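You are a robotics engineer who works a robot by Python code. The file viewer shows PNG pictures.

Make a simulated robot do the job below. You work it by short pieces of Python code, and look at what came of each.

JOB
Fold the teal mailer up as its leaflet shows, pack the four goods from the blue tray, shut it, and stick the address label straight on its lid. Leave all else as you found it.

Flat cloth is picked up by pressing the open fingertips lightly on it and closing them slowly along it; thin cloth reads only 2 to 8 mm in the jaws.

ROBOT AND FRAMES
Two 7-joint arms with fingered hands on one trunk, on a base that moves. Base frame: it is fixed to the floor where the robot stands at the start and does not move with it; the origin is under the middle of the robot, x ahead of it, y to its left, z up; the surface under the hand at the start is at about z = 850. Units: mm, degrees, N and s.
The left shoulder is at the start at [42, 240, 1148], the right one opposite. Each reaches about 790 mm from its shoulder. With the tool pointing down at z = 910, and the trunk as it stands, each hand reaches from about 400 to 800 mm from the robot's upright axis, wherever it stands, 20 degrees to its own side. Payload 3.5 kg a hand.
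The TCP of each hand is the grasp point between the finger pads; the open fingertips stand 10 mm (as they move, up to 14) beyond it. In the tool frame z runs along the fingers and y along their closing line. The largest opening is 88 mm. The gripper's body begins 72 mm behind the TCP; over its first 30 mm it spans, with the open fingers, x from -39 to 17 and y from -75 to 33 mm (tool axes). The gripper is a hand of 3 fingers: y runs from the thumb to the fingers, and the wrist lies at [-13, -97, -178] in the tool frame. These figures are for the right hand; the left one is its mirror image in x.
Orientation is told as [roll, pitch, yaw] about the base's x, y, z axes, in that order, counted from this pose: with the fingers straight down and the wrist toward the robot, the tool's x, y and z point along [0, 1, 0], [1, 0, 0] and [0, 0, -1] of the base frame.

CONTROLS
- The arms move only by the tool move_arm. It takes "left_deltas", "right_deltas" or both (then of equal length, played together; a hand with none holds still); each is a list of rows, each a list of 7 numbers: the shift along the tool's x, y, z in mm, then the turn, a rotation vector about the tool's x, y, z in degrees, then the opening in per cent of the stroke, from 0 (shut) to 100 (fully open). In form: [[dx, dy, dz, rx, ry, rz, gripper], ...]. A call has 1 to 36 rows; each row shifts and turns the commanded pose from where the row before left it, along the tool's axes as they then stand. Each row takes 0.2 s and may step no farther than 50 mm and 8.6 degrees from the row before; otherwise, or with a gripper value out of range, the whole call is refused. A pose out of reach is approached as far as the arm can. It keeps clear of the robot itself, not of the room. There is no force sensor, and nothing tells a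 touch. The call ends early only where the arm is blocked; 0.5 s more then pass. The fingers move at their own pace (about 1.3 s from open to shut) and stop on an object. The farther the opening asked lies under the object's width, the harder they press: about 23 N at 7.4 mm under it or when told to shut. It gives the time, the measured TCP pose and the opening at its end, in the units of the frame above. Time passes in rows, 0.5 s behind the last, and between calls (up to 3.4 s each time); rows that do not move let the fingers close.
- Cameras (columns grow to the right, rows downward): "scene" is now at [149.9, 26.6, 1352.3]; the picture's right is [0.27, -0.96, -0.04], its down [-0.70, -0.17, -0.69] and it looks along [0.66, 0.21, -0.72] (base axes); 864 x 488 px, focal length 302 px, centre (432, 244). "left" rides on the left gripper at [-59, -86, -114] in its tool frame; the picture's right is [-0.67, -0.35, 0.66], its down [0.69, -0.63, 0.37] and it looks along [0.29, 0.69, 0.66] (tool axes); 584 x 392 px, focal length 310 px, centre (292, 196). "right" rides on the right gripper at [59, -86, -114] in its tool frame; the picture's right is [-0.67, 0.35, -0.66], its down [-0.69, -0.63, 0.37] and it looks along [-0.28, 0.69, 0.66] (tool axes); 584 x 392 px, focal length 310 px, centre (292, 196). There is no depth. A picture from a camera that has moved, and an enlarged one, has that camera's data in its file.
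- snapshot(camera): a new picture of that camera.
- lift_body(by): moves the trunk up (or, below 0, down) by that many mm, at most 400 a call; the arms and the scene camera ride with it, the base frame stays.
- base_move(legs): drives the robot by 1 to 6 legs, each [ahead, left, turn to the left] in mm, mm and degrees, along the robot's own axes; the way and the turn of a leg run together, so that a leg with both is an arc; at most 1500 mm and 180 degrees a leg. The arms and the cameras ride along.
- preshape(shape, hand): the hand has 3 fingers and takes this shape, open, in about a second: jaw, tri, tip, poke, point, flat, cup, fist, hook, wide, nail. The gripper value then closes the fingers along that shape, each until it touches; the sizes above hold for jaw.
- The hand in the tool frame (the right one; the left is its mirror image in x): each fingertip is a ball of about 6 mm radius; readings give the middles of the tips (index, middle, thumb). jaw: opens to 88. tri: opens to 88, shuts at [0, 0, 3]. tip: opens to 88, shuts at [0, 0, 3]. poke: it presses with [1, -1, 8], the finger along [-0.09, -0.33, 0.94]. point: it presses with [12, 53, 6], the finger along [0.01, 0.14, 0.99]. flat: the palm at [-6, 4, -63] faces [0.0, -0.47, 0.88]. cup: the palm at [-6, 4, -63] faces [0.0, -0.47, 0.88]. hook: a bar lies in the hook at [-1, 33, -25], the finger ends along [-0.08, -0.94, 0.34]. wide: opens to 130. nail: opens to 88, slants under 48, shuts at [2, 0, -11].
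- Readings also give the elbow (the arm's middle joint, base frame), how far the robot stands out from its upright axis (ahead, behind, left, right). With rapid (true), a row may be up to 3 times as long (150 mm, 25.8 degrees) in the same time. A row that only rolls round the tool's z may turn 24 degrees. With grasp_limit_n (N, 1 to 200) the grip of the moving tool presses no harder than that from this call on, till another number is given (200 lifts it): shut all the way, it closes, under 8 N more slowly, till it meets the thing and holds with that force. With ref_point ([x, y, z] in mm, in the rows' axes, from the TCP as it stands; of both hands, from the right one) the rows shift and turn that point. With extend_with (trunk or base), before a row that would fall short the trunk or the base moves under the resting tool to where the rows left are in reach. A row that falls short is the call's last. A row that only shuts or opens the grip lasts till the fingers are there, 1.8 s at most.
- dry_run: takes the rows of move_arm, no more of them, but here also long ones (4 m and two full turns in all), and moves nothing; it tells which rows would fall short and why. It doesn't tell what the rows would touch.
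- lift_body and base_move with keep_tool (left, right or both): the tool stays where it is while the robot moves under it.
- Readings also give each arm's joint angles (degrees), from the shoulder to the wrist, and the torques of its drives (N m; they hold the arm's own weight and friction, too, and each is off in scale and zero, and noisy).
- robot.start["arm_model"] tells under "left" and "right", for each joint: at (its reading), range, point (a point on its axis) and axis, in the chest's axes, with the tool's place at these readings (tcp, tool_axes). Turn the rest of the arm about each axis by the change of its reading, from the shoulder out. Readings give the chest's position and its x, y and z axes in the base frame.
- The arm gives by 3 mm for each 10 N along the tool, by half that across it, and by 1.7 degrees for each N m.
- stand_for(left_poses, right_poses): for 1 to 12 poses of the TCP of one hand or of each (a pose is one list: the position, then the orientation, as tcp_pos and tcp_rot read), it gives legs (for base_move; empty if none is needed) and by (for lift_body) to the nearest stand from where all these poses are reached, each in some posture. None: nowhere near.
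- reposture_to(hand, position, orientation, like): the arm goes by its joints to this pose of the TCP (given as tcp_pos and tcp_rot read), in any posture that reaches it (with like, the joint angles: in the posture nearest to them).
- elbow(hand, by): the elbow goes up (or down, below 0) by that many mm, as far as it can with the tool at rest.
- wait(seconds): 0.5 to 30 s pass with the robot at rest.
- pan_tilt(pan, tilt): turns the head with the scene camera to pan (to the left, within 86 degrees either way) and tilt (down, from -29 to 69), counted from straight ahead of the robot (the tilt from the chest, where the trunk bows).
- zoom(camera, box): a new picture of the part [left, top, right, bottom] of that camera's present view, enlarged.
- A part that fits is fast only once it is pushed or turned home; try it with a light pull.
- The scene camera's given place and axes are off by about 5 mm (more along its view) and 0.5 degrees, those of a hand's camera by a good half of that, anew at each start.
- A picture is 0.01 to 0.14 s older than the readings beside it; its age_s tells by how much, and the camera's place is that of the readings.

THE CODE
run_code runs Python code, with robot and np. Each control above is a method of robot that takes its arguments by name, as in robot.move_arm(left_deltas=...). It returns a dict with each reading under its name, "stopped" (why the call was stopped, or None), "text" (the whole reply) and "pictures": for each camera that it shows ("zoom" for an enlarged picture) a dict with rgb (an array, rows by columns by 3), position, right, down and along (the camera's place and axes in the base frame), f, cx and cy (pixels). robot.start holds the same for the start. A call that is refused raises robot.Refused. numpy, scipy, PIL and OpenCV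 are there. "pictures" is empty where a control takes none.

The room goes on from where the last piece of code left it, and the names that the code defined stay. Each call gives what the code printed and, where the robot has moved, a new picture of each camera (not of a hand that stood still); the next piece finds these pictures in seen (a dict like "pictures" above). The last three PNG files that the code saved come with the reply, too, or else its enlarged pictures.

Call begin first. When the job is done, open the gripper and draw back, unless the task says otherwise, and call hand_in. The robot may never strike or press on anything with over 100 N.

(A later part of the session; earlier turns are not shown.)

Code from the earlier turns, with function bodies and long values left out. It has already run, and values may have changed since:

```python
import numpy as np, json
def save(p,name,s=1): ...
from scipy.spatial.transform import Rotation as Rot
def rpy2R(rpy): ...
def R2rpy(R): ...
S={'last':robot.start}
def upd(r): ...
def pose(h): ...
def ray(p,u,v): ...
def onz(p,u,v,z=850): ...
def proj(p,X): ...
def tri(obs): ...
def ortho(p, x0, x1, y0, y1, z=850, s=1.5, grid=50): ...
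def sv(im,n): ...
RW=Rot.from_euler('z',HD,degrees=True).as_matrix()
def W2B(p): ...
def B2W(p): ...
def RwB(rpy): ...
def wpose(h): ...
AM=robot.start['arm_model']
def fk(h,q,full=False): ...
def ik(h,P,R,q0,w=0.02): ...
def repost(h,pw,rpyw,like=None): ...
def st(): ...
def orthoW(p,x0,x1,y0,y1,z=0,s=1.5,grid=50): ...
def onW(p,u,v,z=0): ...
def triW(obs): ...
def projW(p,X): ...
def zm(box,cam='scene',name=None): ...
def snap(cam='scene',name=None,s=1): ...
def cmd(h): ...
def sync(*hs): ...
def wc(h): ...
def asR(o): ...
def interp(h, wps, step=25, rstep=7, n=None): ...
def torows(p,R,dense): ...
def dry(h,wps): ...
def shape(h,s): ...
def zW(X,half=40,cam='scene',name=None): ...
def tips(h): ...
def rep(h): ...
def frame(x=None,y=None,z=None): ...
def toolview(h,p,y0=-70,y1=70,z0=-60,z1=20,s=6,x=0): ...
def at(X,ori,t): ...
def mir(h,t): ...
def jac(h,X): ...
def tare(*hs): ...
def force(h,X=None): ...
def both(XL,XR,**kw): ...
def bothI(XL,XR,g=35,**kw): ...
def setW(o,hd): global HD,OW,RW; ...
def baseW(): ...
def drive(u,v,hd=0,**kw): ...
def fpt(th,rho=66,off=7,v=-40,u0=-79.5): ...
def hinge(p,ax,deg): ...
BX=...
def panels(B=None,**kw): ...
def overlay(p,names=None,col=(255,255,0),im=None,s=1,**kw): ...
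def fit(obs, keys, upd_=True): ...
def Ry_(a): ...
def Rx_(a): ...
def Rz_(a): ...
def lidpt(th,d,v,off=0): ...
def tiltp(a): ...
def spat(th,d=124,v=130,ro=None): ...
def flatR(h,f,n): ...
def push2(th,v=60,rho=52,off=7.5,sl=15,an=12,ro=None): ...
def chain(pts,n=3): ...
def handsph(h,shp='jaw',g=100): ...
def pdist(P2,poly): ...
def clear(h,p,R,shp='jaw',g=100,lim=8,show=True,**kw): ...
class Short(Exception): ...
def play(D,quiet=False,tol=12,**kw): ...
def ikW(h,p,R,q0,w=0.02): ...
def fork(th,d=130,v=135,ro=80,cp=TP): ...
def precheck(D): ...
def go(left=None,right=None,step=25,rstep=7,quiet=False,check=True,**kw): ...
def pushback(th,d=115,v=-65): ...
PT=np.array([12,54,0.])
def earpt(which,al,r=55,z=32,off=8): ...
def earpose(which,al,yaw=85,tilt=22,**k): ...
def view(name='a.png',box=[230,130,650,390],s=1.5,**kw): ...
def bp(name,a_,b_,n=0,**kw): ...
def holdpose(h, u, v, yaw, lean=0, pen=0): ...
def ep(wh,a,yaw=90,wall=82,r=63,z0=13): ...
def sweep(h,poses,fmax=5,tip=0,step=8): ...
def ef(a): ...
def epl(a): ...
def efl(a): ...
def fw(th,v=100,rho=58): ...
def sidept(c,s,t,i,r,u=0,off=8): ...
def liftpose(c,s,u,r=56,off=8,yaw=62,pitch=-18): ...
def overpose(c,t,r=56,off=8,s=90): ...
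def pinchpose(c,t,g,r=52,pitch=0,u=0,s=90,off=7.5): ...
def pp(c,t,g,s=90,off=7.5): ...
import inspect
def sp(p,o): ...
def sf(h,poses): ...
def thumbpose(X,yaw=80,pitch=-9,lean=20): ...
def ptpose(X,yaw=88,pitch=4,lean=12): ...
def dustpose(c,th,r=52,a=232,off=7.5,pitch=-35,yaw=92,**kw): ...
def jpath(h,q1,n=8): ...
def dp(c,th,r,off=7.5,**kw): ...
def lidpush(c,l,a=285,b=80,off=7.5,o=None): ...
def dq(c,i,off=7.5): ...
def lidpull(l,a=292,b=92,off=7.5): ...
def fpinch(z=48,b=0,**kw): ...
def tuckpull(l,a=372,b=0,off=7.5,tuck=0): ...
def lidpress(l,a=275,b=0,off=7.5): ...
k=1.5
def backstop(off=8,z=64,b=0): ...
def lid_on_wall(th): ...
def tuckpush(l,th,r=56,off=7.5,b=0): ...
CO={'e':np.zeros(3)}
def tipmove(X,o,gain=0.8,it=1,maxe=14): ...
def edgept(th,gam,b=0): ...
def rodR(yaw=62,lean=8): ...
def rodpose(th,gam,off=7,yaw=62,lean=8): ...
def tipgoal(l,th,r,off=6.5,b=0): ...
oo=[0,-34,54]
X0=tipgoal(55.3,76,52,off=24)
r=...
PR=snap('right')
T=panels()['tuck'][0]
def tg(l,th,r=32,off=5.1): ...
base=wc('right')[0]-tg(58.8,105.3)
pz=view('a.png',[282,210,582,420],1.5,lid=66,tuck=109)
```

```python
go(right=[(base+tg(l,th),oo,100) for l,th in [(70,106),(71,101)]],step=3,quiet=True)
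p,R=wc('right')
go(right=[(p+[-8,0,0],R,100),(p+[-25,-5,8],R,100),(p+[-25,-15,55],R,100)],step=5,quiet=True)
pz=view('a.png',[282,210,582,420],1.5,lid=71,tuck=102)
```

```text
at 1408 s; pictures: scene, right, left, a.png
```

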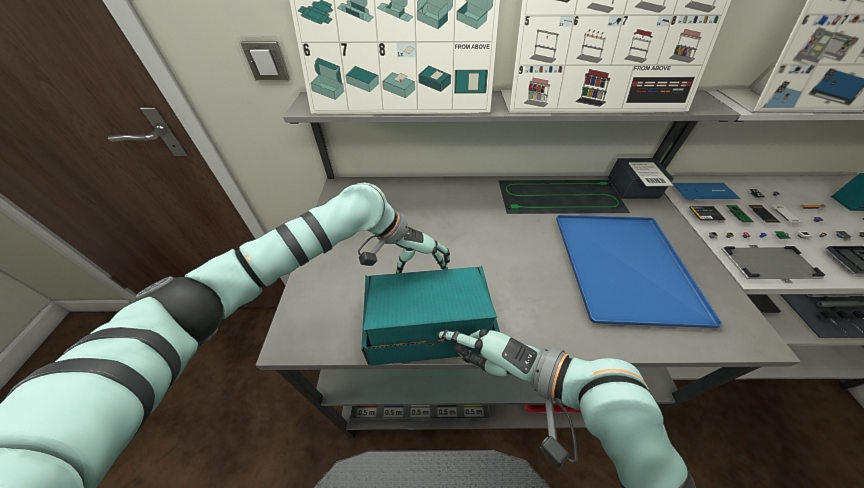

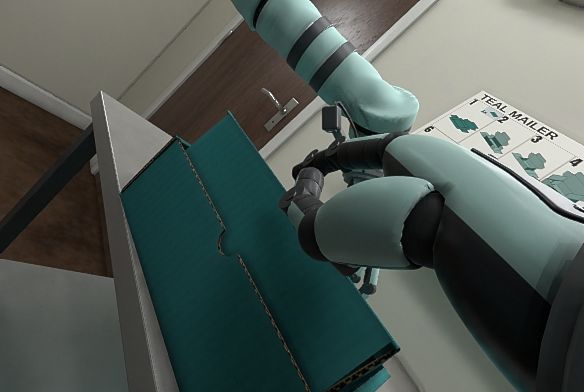

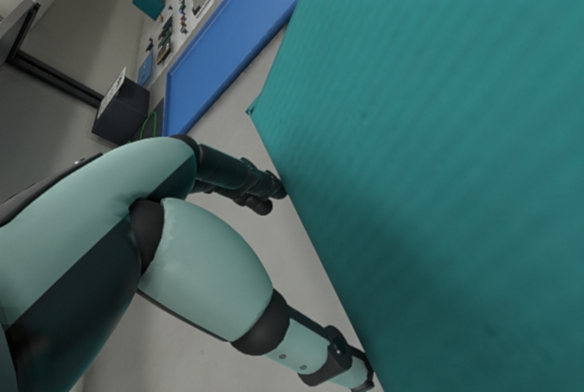

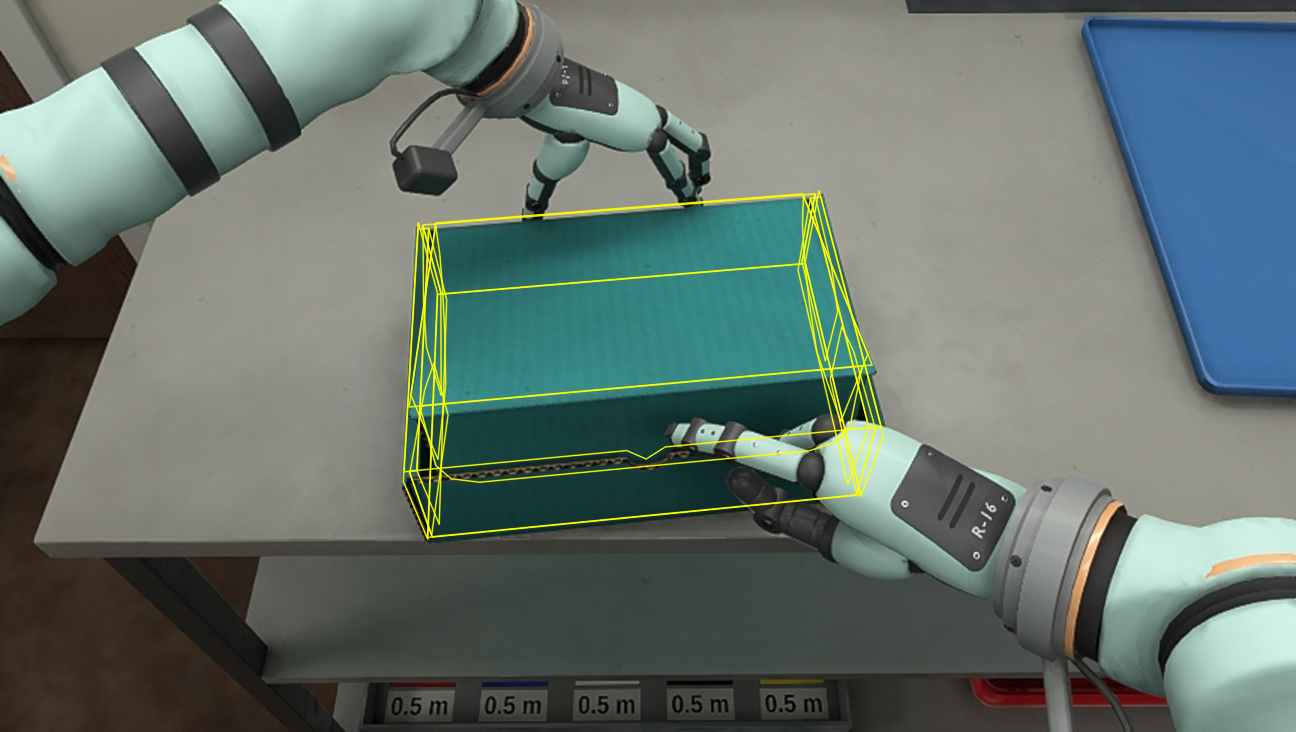

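```python
BX.update(u=36.5,lid=71,tuck=102,f=90)
op=[0,-5,75]
def lp_(l,a=288,off=6.5,b=0): return (at(bp('lid',a,b,-off,lid=l),op,PT),op,100)
w0=lp_(71,290,28)
go(right=[(w0[0]+[-25,-5,12],[0,-15,68],100),w0],quiet=True);tare('right')
go(right=[lp_(71,290),lp_(78,287),lp_(85,285)],step=4,quiet=True);print(force('right'),tips('right')[0])
go(right=[lp_(90,285)],step=3,quiet=True);print(force('right'),tips('right')[0])
pz=view('a.png',[282,210,582,420],1.5,lid=90,tuck=88)
```

```text
[1.5 1.2 3.6] [-10.3  23.9  99.7]
[-0.1 -0.3  4.4] [-10.9  22.6  87.9]
at 1417 s; pictures: scene, right, a.png
```

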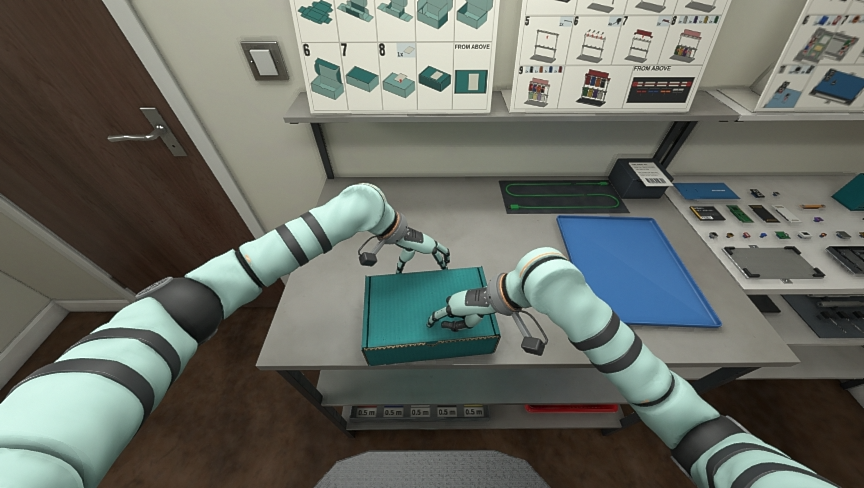

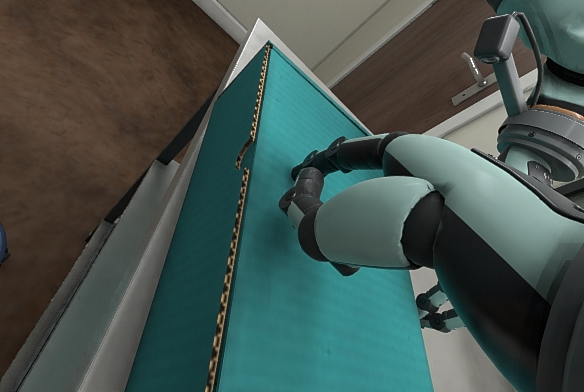

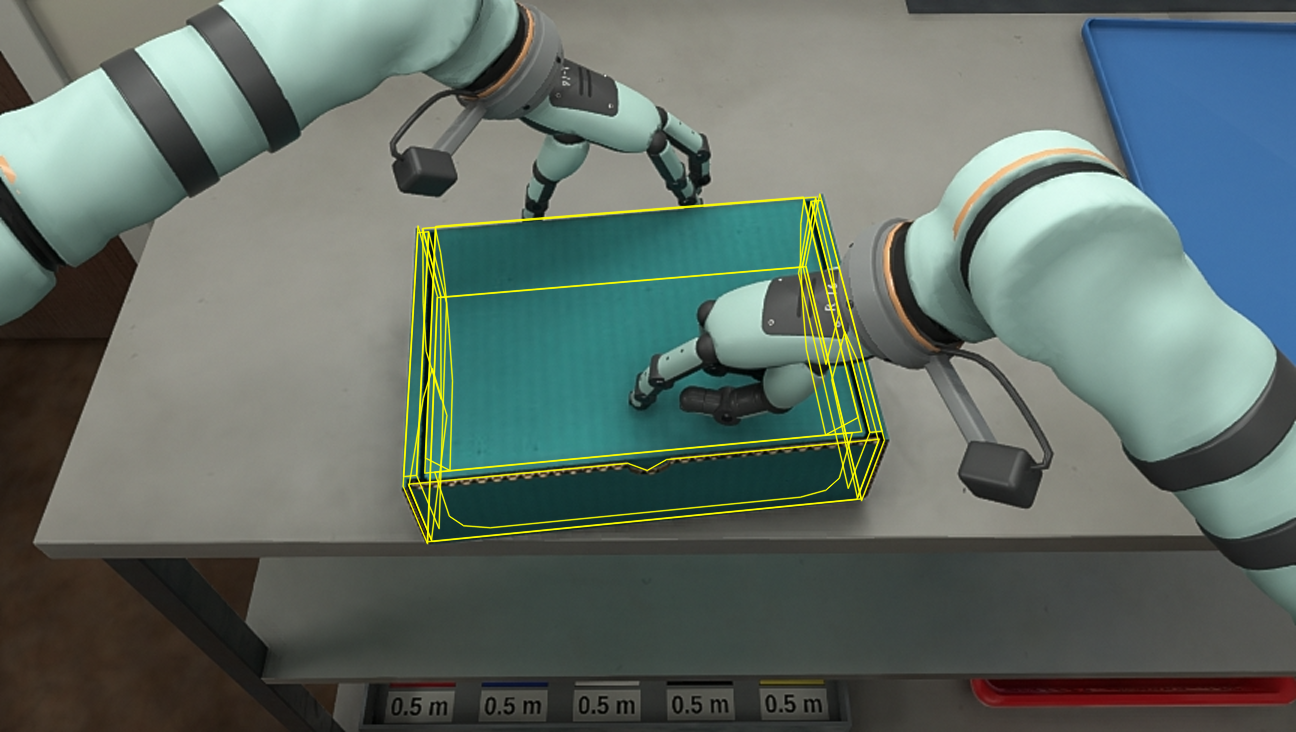

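```python
p,R=wc('right')
go(right=[(p+[0,0,-3],R,100)],quiet=True);print(force('right'),tips('right')[0])
go(right=[(p+[0,0,-5.5],R,100)],quiet=True);print(force('right'),tips('right')[0])
upd(robot.wait(seconds=4));print(force('right'),tips('right')[0])
save(snap('right'),'b.png',1.5)
go(right=[(p+[0,0,12],R,100),(p+[0,0,35],R,100)],step=4,quiet=True)
upd(robot.wait(seconds=2))
pz=view('a.png',[282,210,582,420],1.5,lid=90,tuck=88)
```

```text
[0.7 0.  2.5] [-8.8 23.7 83.4]
[1.4 0.8 1.7] [-10.2  23.7  80.6]
[1.5 1.1 1.6] [-10.2  23.7  80.6]
at 1431 s; pictures: scene, right, b.png, a.png
```

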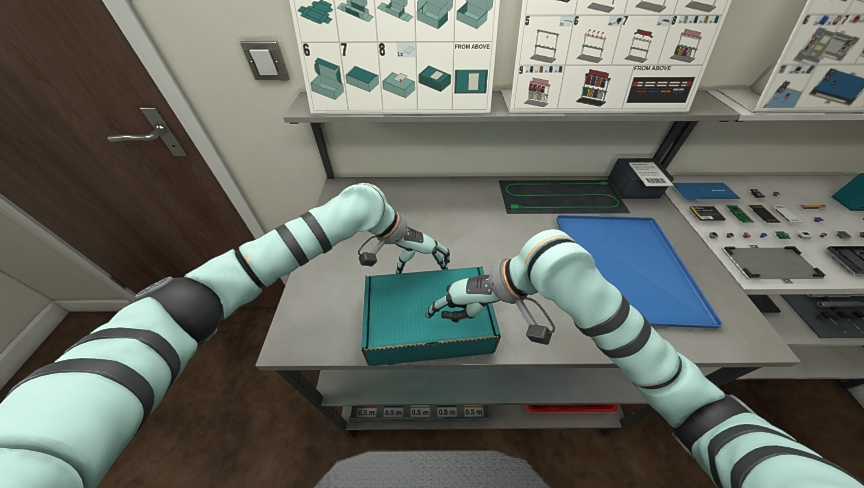

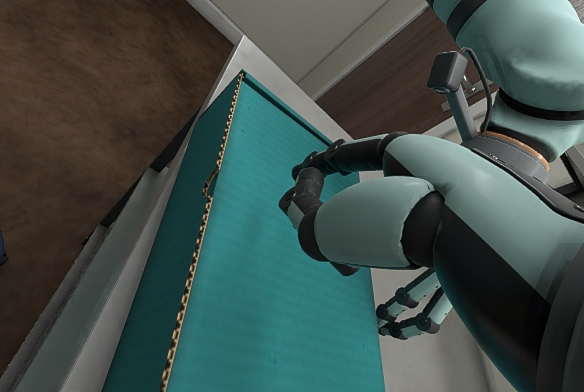

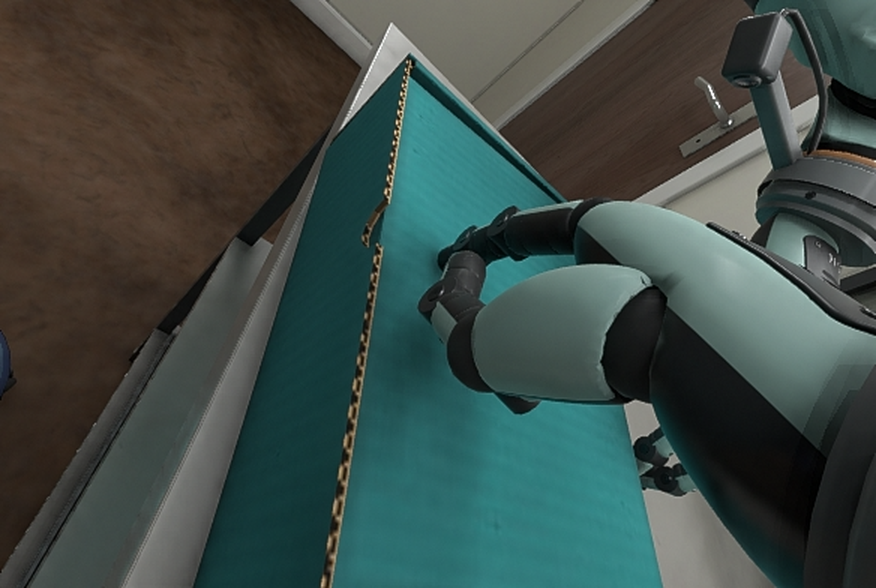

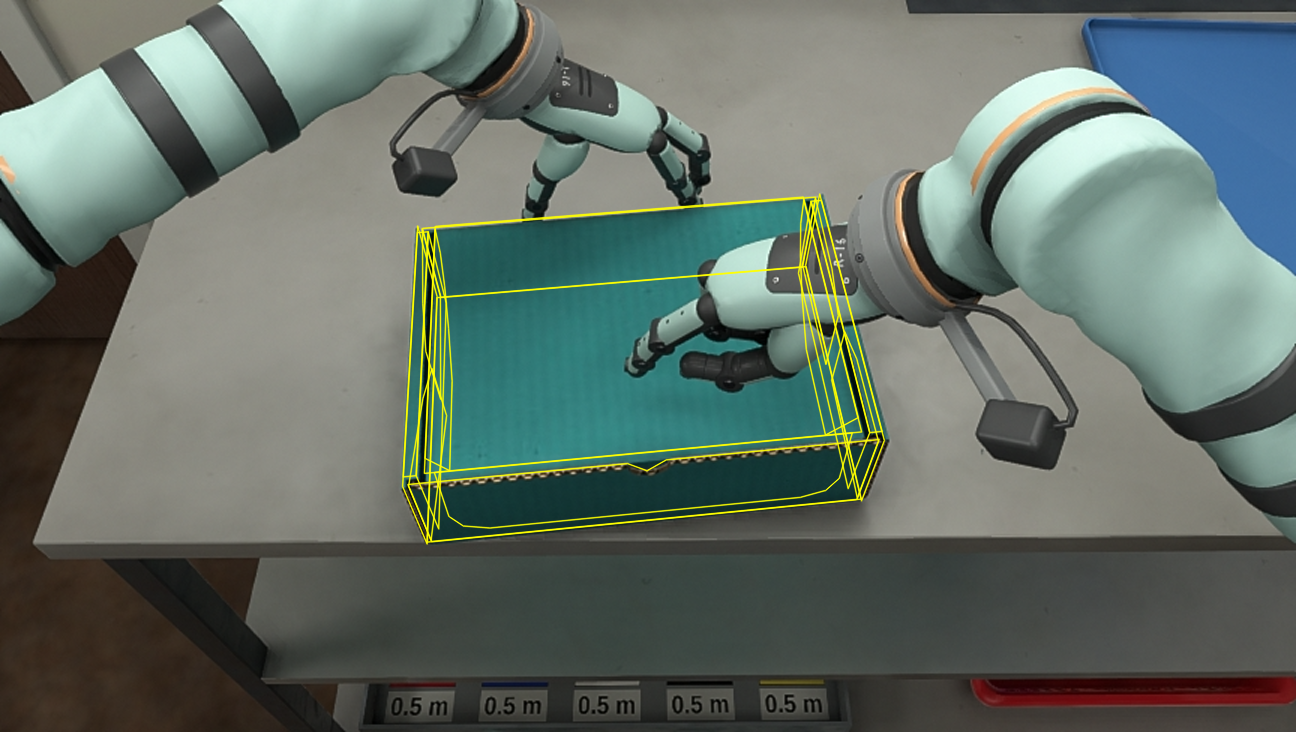

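```python
p,R=wc('left');pr,Rr=wc('right')
go(left=[(p+[12,0,3],R,100),(p+[15,0,70],R,100),([40,260,170],[0,0,-85],100)],right=[(pr+[-30,-160,30],Rr,100)],quiet=True)
upd(robot.pan_tilt(pan=0,tilt=14))
ps=snap('scene')
```

```text
at 1439 s; pictures: scene, right, left
```

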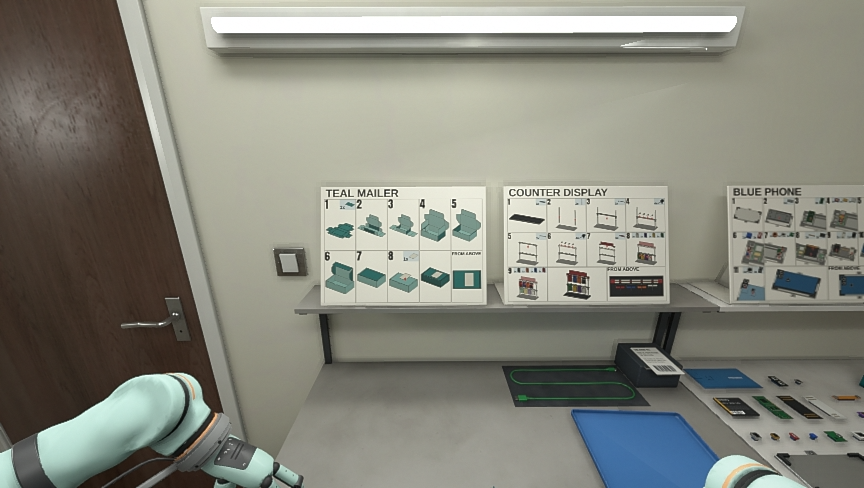

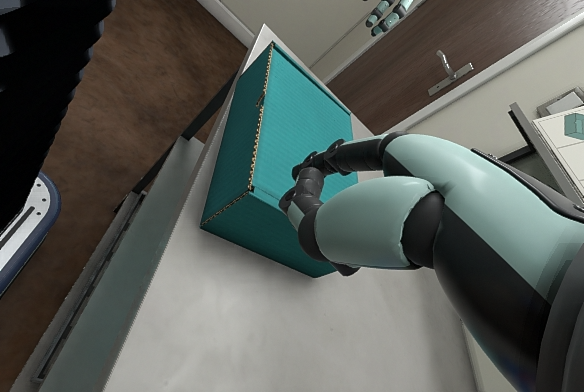

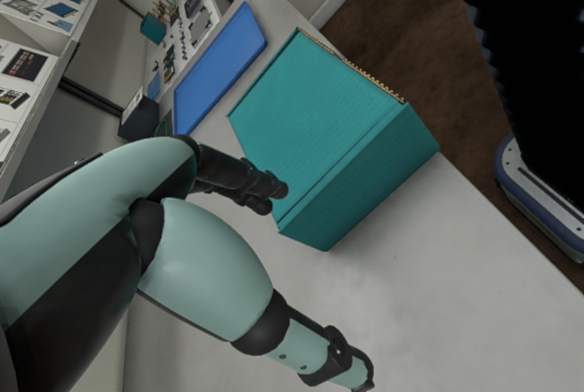

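```python
z1=zm([386,247,488,305],'scene','z0.png')
z2=zm([437,262,497,296],'scene','z1.png')
```

```text
at 1442 s; pictures: z0.png, z1.png
```

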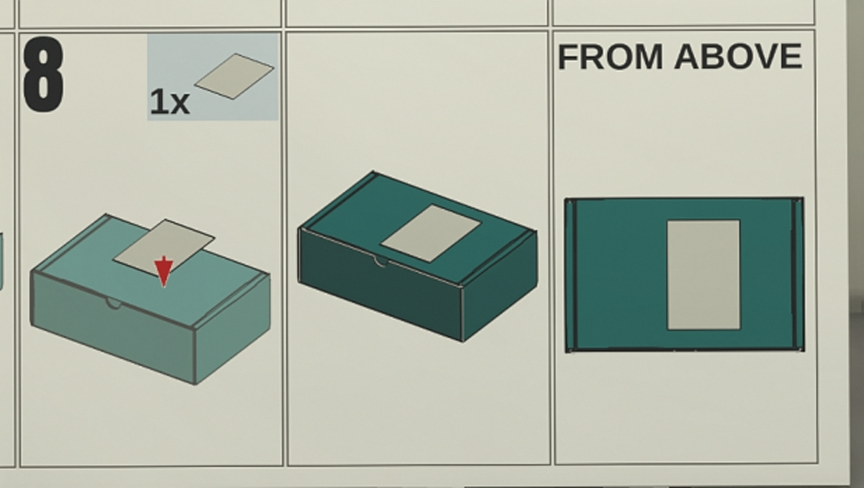

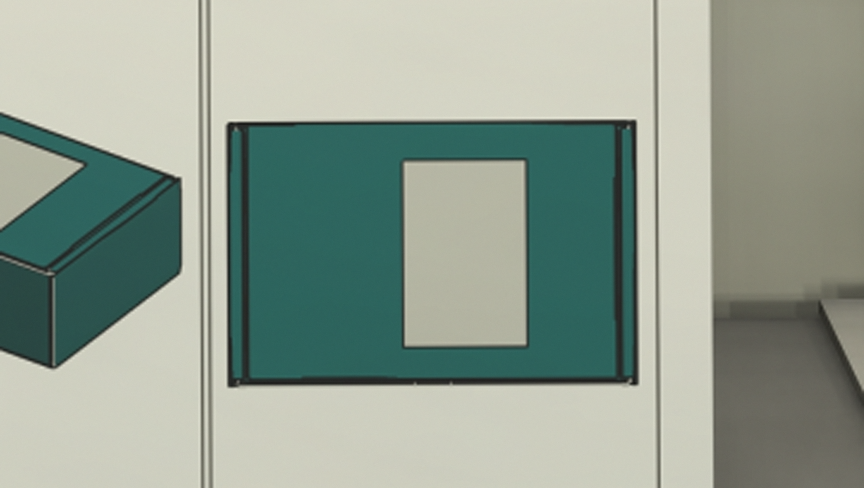

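```python
BX.update(lid=91.5,tuck=88)
upd(robot.pan_tilt(pan=0,tilt=48))
Rp=Rot.from_rotvec(np.radians(-12)*np.array([0,1,0])).as_matrix()@rpy2R([0,0,-95.1])
mid=np.array([4.5,0,2])
def push(u,z=42): return (np.array([u,28,z])-Rp@mid,Rp,100)
for u in (-68,-52): clear('left',push(u)[0],Rp,'jaw',100,10)
clear('left',push(-37)[0],Rp,'jaw',100,10,u=51,yaw=0)
go(left=[([-60,150,150],Rp,100),(push(-72)[0]+[0,0,70],Rp,100),push(-68)],quiet=True);tare('left');print(tips('left'))
go(left=[push(-37)],step=4,quiet=True);print(force('left'),tips('left'))
go(left=[push(-55),(push(-62)[0]+[0,0,80],Rp,100),([-40,260,170],[0,0,-85],100)],quiet=True)
BX.update(u=51,yaw=0)
pz=view('a.png',[282,200,582,400],1.5)
```

```text
{}
{'thumb-f': -4, 'middle-f': 6, 'thumb-lid': 8, 'thumb-tuck': 1}
{'thumb-f': 1, 'middle-f': 1, 'thumb-tuck': 6, 'middle-tuck': 6}
[[-84.4 -19.7  41.4]
 [-70.9 -21.1  44.6]
 [-71.6  79.   46. ]]
[-1.  -0.6 -0.5] [[-51.9 -19.5  38.6]
 [-38.5 -21.   41.8]
 [-39.9  79.   42.8]]
at 1456 s; pictures: scene, left, a.png
```

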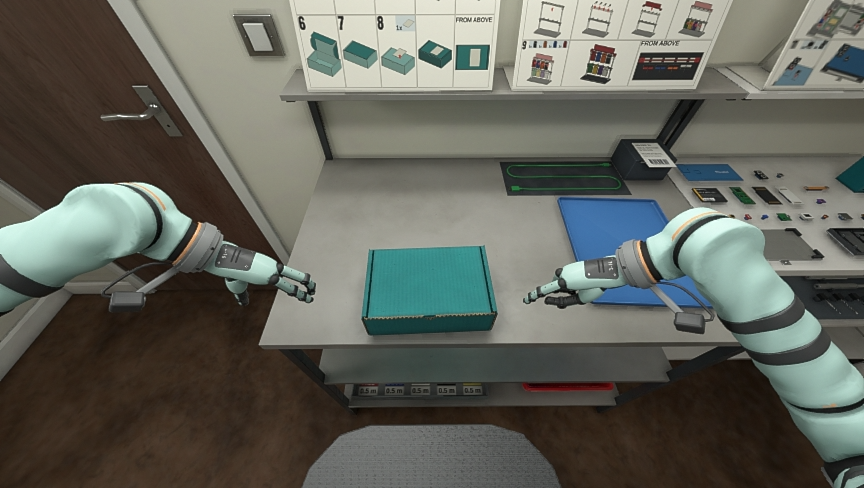

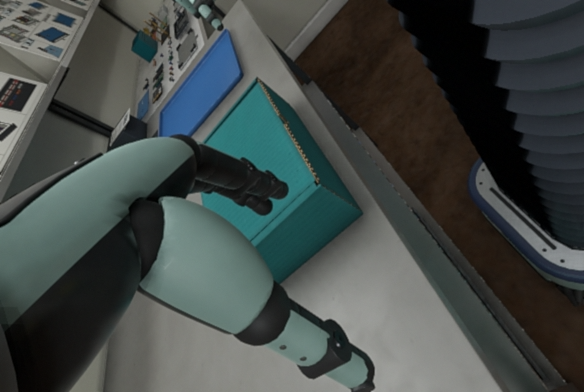

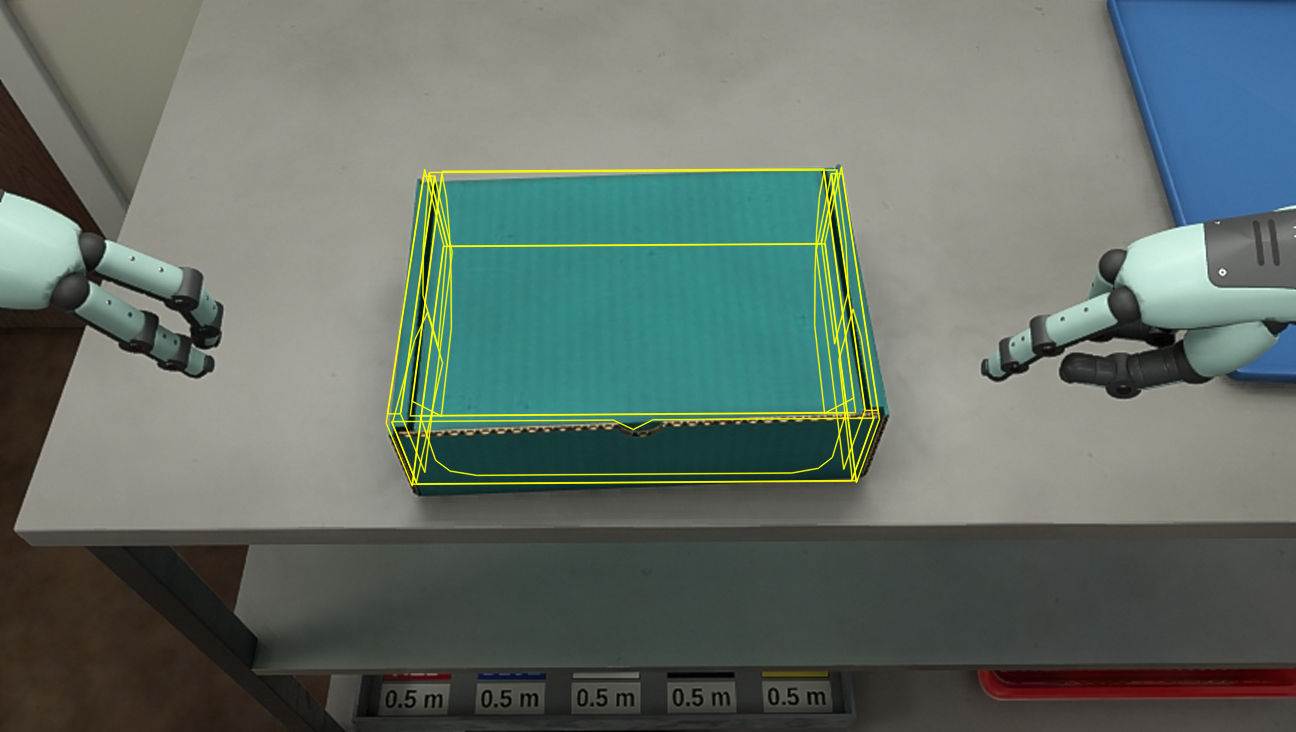

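```python
fit([(pz,'sl',-81,202.5,389/k,434/k),(pz,'sr',-81,-202.5,888/k,412/k),(pz,'sl',81,202.5,417/k,179/k),(pz,'sr',81,-202.5,841/k,164/k),(pz,'floor',-81,124.5,416/k,494/k),(pz,'floor',-81,-124.5,864/k,477/k)],['u','v','yaw'])
def invR(down=0,yaw=0):
    a=np.radians(down);return Rz_(yaw)@frame(z=[np.cos(a),0,-np.sin(a)],y=[-np.sin(a),0,-np.cos(a)])
pL=np.array([420,-620.5,74.5])
print(sp(pL,invR()))
r=robot.stand_for(right_poses=[sp(pL,invR()),sp(pL+[-60,0,0],invR()),sp(pL+[-10,0,40],invR(20))]);print(r['text'])
r=robot.stand_for(right_poses=[sp([0,10,115],invR(20))]);print(r['text'])
r=robot.stand_for(right_poses=[sp(pL,rpy2R([0,-62,0]))]);print(r['text'])
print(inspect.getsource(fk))
```

```text
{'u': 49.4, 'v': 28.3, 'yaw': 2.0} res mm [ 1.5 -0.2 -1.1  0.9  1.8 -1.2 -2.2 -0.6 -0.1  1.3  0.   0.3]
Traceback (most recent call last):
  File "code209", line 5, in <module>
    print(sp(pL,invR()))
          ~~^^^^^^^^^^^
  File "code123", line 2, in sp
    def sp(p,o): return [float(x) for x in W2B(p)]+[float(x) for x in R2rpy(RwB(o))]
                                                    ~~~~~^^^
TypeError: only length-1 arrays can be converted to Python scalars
at 1456 s; pictures: none, as the robot has not moved
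```

```python
def RwB(o): return RW@asR(o)
def ikstand(h,p,R,stand,q0):
    u,v,hd,dz=stand;cu,cv,ch=baseW()
    M=Rz_(ch-hd);p2=np.array([cu,cv,0])+M@(np.asarray(p,float)-[u,v,dz])
    return ikW(h,p2,M@asR(R),q0)
rng=np.random.default_rng(0);rg=np.array(AM['right']['range'])
def allik(h,p,R,stand,n=25):
    out=[]
    for i in range(n):
        q0=np.array([45,55,-20,90,0,0,0.])+np.r_[rng.normal(0,15,4),rng.uniform(-150,150,3)]
        q,e=ikstand(h,p,R,stand,q0)
        if e<1: out.append((float(np.min(np.minimum(q-rg[:,0],rg[:,1]-q))),q.round(0)))
    out.sort(key=lambda x:-x[0]);return out
for stand in [(-348,-330,15,-90),(-350,-400,25,-60)]:
    print(stand)
    for m,q in allik('right',pL,invR(),stand)[:6]: print(round(m),q)
print('place')
for m,q in allik('right',[0,8,115],invR(20,2),(-430,40,0,-90))[:6]: print(round(m),q)
```

```text
(-348, -330, 15, -90)
68 [ 64.  68. -79.  73.  47. -37. -99.]
57 [  48.   62.  -48.   73.   48.  -47. -115.]
51 [  43.   58.  -38.   72.   47.  -50. -121.]
47 [  41.   55.  -31.   72.   46.  -53. -125.]
43 [  39.   52.  -24.   72.   45.  -56. -129.]
32 [  36.   41.   -7.   72.   40.  -62. -140.]
(-350, -400, 25, -60)
62 [  30.   60.  -28.   82.   38.  -57. -108.]
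62 [  31.   61.  -31.   82.   38.  -57. -106.]
62 [  32.   63.  -35.   82.   38.  -56. -103.]
62 [  33.   64.  -37.   82.   39.  -55. -102.]
62 [ 39.  69. -49.  82.  39. -52. -95.]
62 [ 40.  69. -51.  82.  39. -51. -93.]
place
21 [  68.   29.  -64.  123.   91. -135.  -39.]
21 [ 121.   30. -114.  123.   82.  -69.  -35.]
21 [  84.   34.  -79.  123.   88. -114.  -39.]
21 [  89.   35.  -84.  123.   88. -108.  -39.]
21 [101.  35. -95. 123.  86. -93. -38.]
21 [ 97.  35. -92. 123.  86. -98. -38.]
at 1456 s; pictures: none, as the robot has not moved
```

```python
st()
p=snap('scene')
```

```text
left W [-41.8 262.5 172.7] [  0.5  -0.3 -85.3] w 86.9 jaw q [ 26.  81. -26. 126. 126. -73. -24.] elb [-255.  549.  353.]
right W [ -41.6 -189.5  147.6] [-0.  -4.9 75. ] w 0.0 point q [ 12.  51.  -5. 128. 113. -98.  -3.] elb [-282. -441.  201.]
t 1456.1 stopped None chest [-389.    23.   390.9]
at 1456 s; pictures: none, as the robot has not moved
```

```python
p=snap('scene','a.png',1.5)
print(baseW())
import os
print(sorted(os.listdir('.')))
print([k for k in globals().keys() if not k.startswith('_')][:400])
```

```text
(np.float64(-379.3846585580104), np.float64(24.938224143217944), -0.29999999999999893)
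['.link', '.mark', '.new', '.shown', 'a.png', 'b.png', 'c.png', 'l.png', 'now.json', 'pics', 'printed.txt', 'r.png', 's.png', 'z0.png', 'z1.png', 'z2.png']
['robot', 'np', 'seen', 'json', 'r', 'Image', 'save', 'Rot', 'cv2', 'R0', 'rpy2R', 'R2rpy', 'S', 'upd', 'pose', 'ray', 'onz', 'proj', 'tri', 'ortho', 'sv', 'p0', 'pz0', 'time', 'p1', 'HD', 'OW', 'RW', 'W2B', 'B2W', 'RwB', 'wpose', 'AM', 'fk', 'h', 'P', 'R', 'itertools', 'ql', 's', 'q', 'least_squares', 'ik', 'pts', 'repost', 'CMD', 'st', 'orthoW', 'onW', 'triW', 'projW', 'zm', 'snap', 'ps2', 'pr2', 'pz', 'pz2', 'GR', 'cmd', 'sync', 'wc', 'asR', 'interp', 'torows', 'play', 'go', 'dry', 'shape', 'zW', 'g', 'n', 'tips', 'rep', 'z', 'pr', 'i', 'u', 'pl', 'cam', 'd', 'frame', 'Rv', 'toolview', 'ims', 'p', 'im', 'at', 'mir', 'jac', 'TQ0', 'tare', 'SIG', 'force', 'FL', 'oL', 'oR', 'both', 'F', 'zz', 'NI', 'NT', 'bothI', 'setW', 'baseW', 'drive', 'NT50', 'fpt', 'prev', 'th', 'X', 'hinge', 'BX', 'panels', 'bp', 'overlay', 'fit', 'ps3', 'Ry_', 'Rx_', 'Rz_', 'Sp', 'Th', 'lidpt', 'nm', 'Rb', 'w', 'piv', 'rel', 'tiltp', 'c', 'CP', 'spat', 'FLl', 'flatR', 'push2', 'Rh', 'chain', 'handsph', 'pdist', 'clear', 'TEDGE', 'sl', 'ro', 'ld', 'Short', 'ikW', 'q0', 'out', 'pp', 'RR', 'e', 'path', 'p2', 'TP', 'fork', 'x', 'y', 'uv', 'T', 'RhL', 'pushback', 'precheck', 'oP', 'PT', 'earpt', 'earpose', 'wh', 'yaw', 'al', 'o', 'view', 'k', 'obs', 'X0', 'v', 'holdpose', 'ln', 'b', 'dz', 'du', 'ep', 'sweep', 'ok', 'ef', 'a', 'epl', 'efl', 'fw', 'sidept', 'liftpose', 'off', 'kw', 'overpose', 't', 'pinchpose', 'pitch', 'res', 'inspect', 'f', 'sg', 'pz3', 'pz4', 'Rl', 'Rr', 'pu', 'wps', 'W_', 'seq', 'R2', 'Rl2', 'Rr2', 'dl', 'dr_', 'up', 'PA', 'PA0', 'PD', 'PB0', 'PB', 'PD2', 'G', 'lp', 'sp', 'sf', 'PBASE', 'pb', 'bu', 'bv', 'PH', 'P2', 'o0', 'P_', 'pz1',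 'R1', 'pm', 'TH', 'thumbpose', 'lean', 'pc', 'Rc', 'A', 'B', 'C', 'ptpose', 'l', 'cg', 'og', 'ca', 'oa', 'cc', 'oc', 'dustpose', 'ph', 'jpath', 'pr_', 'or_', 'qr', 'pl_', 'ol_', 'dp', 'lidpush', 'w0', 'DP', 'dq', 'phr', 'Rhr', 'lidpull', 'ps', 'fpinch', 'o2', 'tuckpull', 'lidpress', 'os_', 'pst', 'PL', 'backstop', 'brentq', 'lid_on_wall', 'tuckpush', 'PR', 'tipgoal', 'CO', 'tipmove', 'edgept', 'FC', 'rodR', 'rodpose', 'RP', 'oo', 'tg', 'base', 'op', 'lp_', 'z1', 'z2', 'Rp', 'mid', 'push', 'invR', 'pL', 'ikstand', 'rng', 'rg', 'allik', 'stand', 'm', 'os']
at 1456 s; pictures: a.png
```

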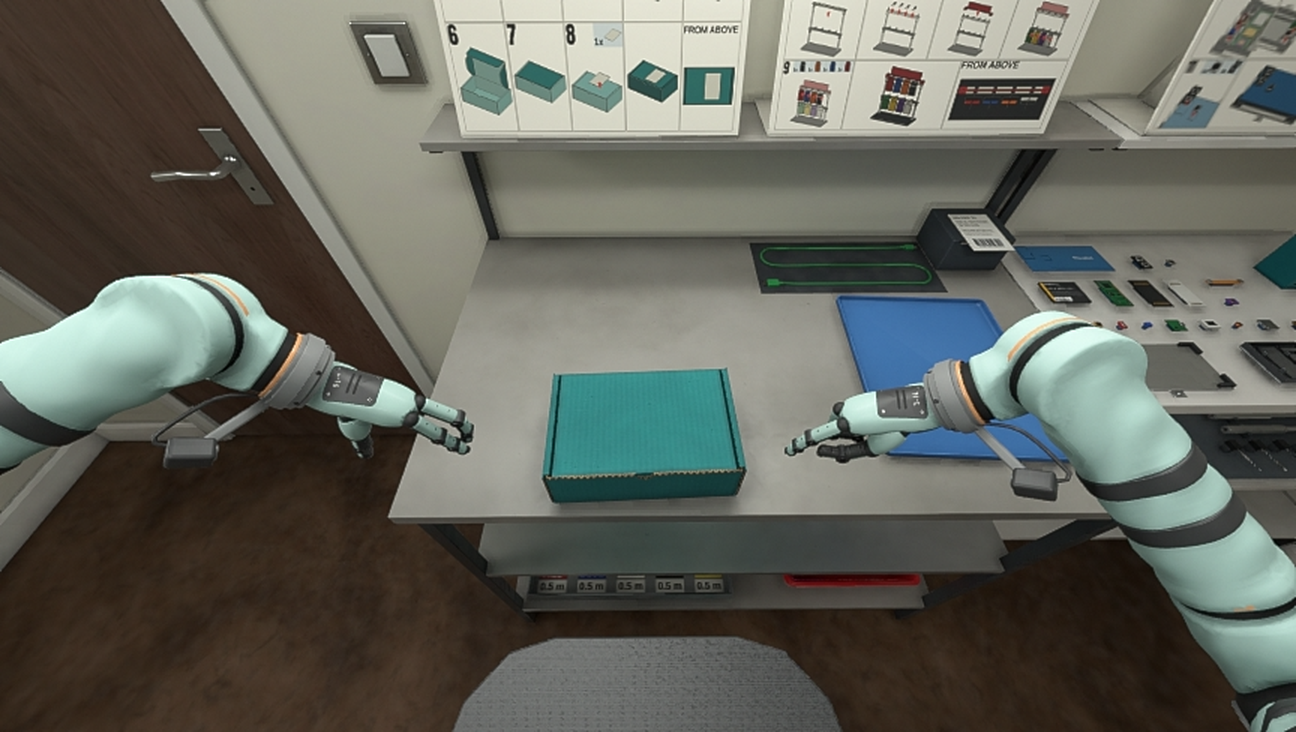

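```python
zm([370,0,520,92],'scene','a.png');zm([595,120,695,190],'scene','b.png');zm([340,230,520,345],'scene','c.png')
```

```text
at 1456 s; pictures: a.png, b.png, c.png
```

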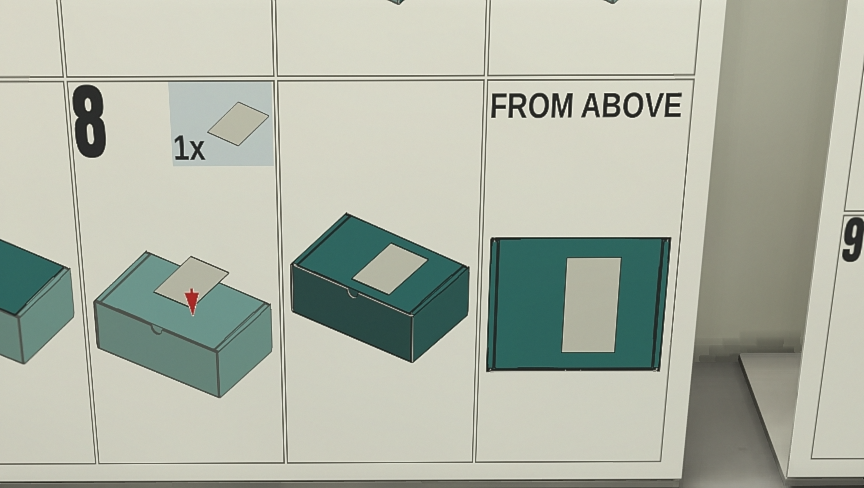

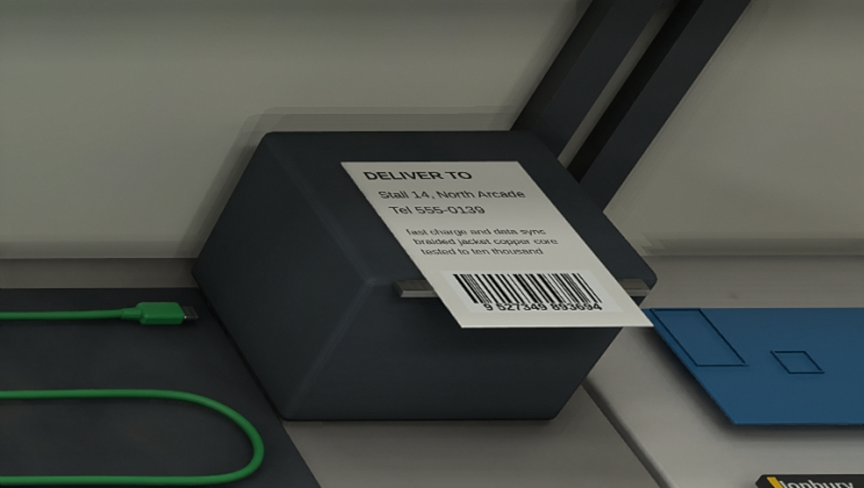

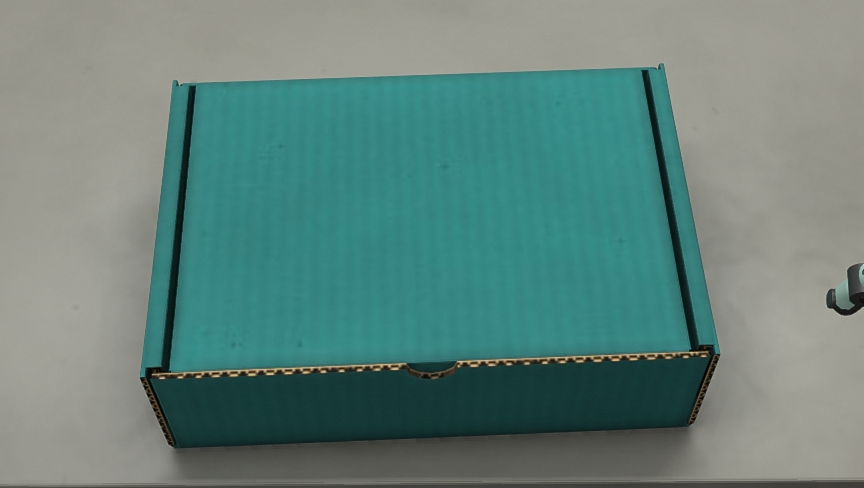

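```python
print({k:v for k,v in S['last'].items() if k not in('text','pictures')})
print(pL, rg.round(0))
for stand in [(-348,-330,15,-90),(-370,-380,15,-90),(-370,-420,15,-90),(-370,-450,10,-90),(-370,-420,0,-90),(-370,-450,20,-90),(-380,-500,20,-90)]:
    for nm_,pp,RR in [('pick',pL,invR(0,0)),('pre',np.array(pL)+[-80,0,10],invR(0,0)),('lift',np.array(pL)+[-10,0,45],invR(15,0))]:
        o=allik('right',pp,RR,stand,12)
        print(stand,nm_,[(round(a),b) for a,b in o[:1]])
```

```text
{'stopped': None, 'time': 1456.1, 'left_tcp_pos': [175.1, 814.0, 1022.7], 'left_tcp_rot': [0.5, -0.3, -74.7], 'left_width': 86.9, 'left_shape': 'jaw', 'left_fingertips': [[-4.8, 49.5, 2.9], [9.1, 49.7, 2.6], [0.1, -50.1, 1.4]], 'left_joint angles': [25.8, 81.2, -26.2, 126.0, 126.4, -72.6, -24.0], 'left_joint torques': [6.06, 5.35, 6.02, 2.14, 0.36, 0.29, -0.01], 'left_elbow': [-87.2, 1056.0, 1203.2], 'right_tcp_pos': [258.5, 369.8, 997.6], 'right_tcp_rot': [0.0, -4.9, 85.6], 'right_width': 0.0, 'right_shape': 'point', 'right_fingertips': [[10.4, 53.4, 0.8], [-7.4, -5.5, -47.7], [14.7, 26.5, -21.8]], 'right_joint angles': [11.6, 50.6, -5.0, 128.0, 113.3, -97.5, -2.9], 'right_joint torques': [7.57, 7.84, 5.0, 1.95, 0.26, 0.34, -0.11], 'right_elbow': [68.8, 78.2, 1051.1], "left joints allow a turn about the tool's z of": [220.0, -50.0], 'trunk travel left (down, up)': [-317.0, 138.0], 'robot x, y, heading': [-113.0, 518.4, 10.3], 'stands out': [392.0, 259.0, 598.0, 546.0], 'chest position': [-122.1, 514.7, 1240.9], 'chest axes': [[0.9829, 0.1761, -0.0538], [-0.1764, 0.9843, -0.0003], [0.0529, 0.0097, 0.9986]], 'head pan, tilt': [0.0, 48.0]}
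[ 420.  -620.5   74.5] [[ -66.  170.]
 [ -23.  147.]
 [-147.  147.]
 [   2.  144.]
 [-164.  164.]
 [-164.  164.]
 [-172.  172.]]
(-348, -330, 15, -90) pick [(66, array([ 65.,  68., -81.,  73.,  47., -36., -98.]))]
(-348, -330, 15, -90) pre [(46, array([ 37.,  74., -46.,  98.,  43., -56., -97.]))]
(-348, -330, 15, -90) lift [(48, array([  85.,   71.,  -99.,   72., -112.,   45.,   34.]))]
(-370, -380, 15, -90) pick [(55, array([  52.,   53.,  -46.,   66.,   45.,  -51., -117.]))]
(-370, -380, 15, -90) pre [(52, array([  34.,   56.,  -29.,   92.,   42.,  -68., -109.]))]
(-370, -380, 15, -90) lift [(44, array([  81.,   62.,  -87.,   64., -120.,   53.,   32.]))]
(-370, -420, 15, -90) pick [(64, array([  65.,   54.,  -71.,   66.,   47.,  -47., -100.]))]
(-370, -420, 15, -90) pre [(52, array([  34.,   43.,  -21.,   92.,   37.,  -77., -113.]))]
(-370, -420, 15, -90) lift [(54, array([  68.,   54.,  -58.,   64.,   75.,  -70., -118.]))]
(-370, -450, 10, -90) pick [(53, array([  61.,   36.,  -48.,   55.,   40.,  -54., -115.]))]
(-370, -450, 10, -90) pre [(58, array([ 72.,  56., -82.,  86.,  45., -60., -78.]))]
(-370, -450, 10, -90) lift [(51, array([  76.,   42.,  -63.,   53.,   76.,  -68., -120.]))]
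(-370, -420, 0, -90) pick [(25, array([  81.,   22.,  -90.,   27., -123.,   30.,   38.]))]
(-370, -420, 0, -90) pre [(65, array([ 70.,  42., -72.,  73.,  45., -56., -96.]))]
(-370, -420, 0, -90) lift [(14, array([  84.,   18.,  -53.,   16.,   74.,  -59., -148.]))]
(-370, -450, 20, -90) pick [(70, array([ 62.,  60., -70.,  72.,  46., -52., -92.]))]
(-370, -450, 20, -90) pre [(47, array([ 41.,  61., -43.,  97.,  42., -74., -90.]))]
(-370, -450, 20, -90) lift [(62, array([  67.,   61.,  -61.,   71.,   76.,  -71., -110.]))]
(-380, -500, 20, -90) pick [(63, array([ 62.,  50., -64.,  65.,  44., -57., -95.]))]
(-380, -500, 20, -90) pre [(53, array([  35.,   35.,  -17.,   91.,   31.,  -85., -110.]))]
(-380, -500, 20, -90) lift [(62, array([  81.,   56.,  -83.,   64.,   82.,  -62., -106.]))]
at 1456 s; pictures: none, as the robot has not moved
```

```python
go(left=[((-40,262,270),[0,0,-85],100)],right=[((-42,-190,270),[0,-5,75],0)])
upd(robot.pan_tilt(pan=-75,tilt=60));snap('scene','a.png',1.3)
upd(robot.pan_tilt(pan=-30,tilt=45));snap('scene','b.png',1.3)
st()
```

```text
left at [-42.4 264.4 269.8] [  0.5  -0.3 -85.3] err [-2.4  2.4 -0.2] [-0.3 -0.5 -0.3] w 86.9 q [ 36.  90. -21. 126. 144. -80. -18.]
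right at [ -41.8 -188.5  270. ] [ 0.  -4.9 74.9] err [0.2 1.5 0. ] [-0.1  0.  -0.1] w 0.0 q [ 28.  65.  -2. 130. 132. -98.  11.]
left W [-42.8 263.7 270.5] [  0.5  -0.3 -85.3] w 86.9 jaw q [ 36.  90. -21. 126. 144. -80. -18.] elb [-251.  555.  410.]
right W [ -41.8 -188.5  269.7] [-0.  -4.9 75. ] w 0.0 point q [ 28.  65.  -2. 130. 132. -98.  11.] elb [-230. -477.  293.]
t 1460.9 stopped None chest [-389.2   25.1  391.1]
at 1461 s; pictures: scene, right, left, a.png, b.png
```

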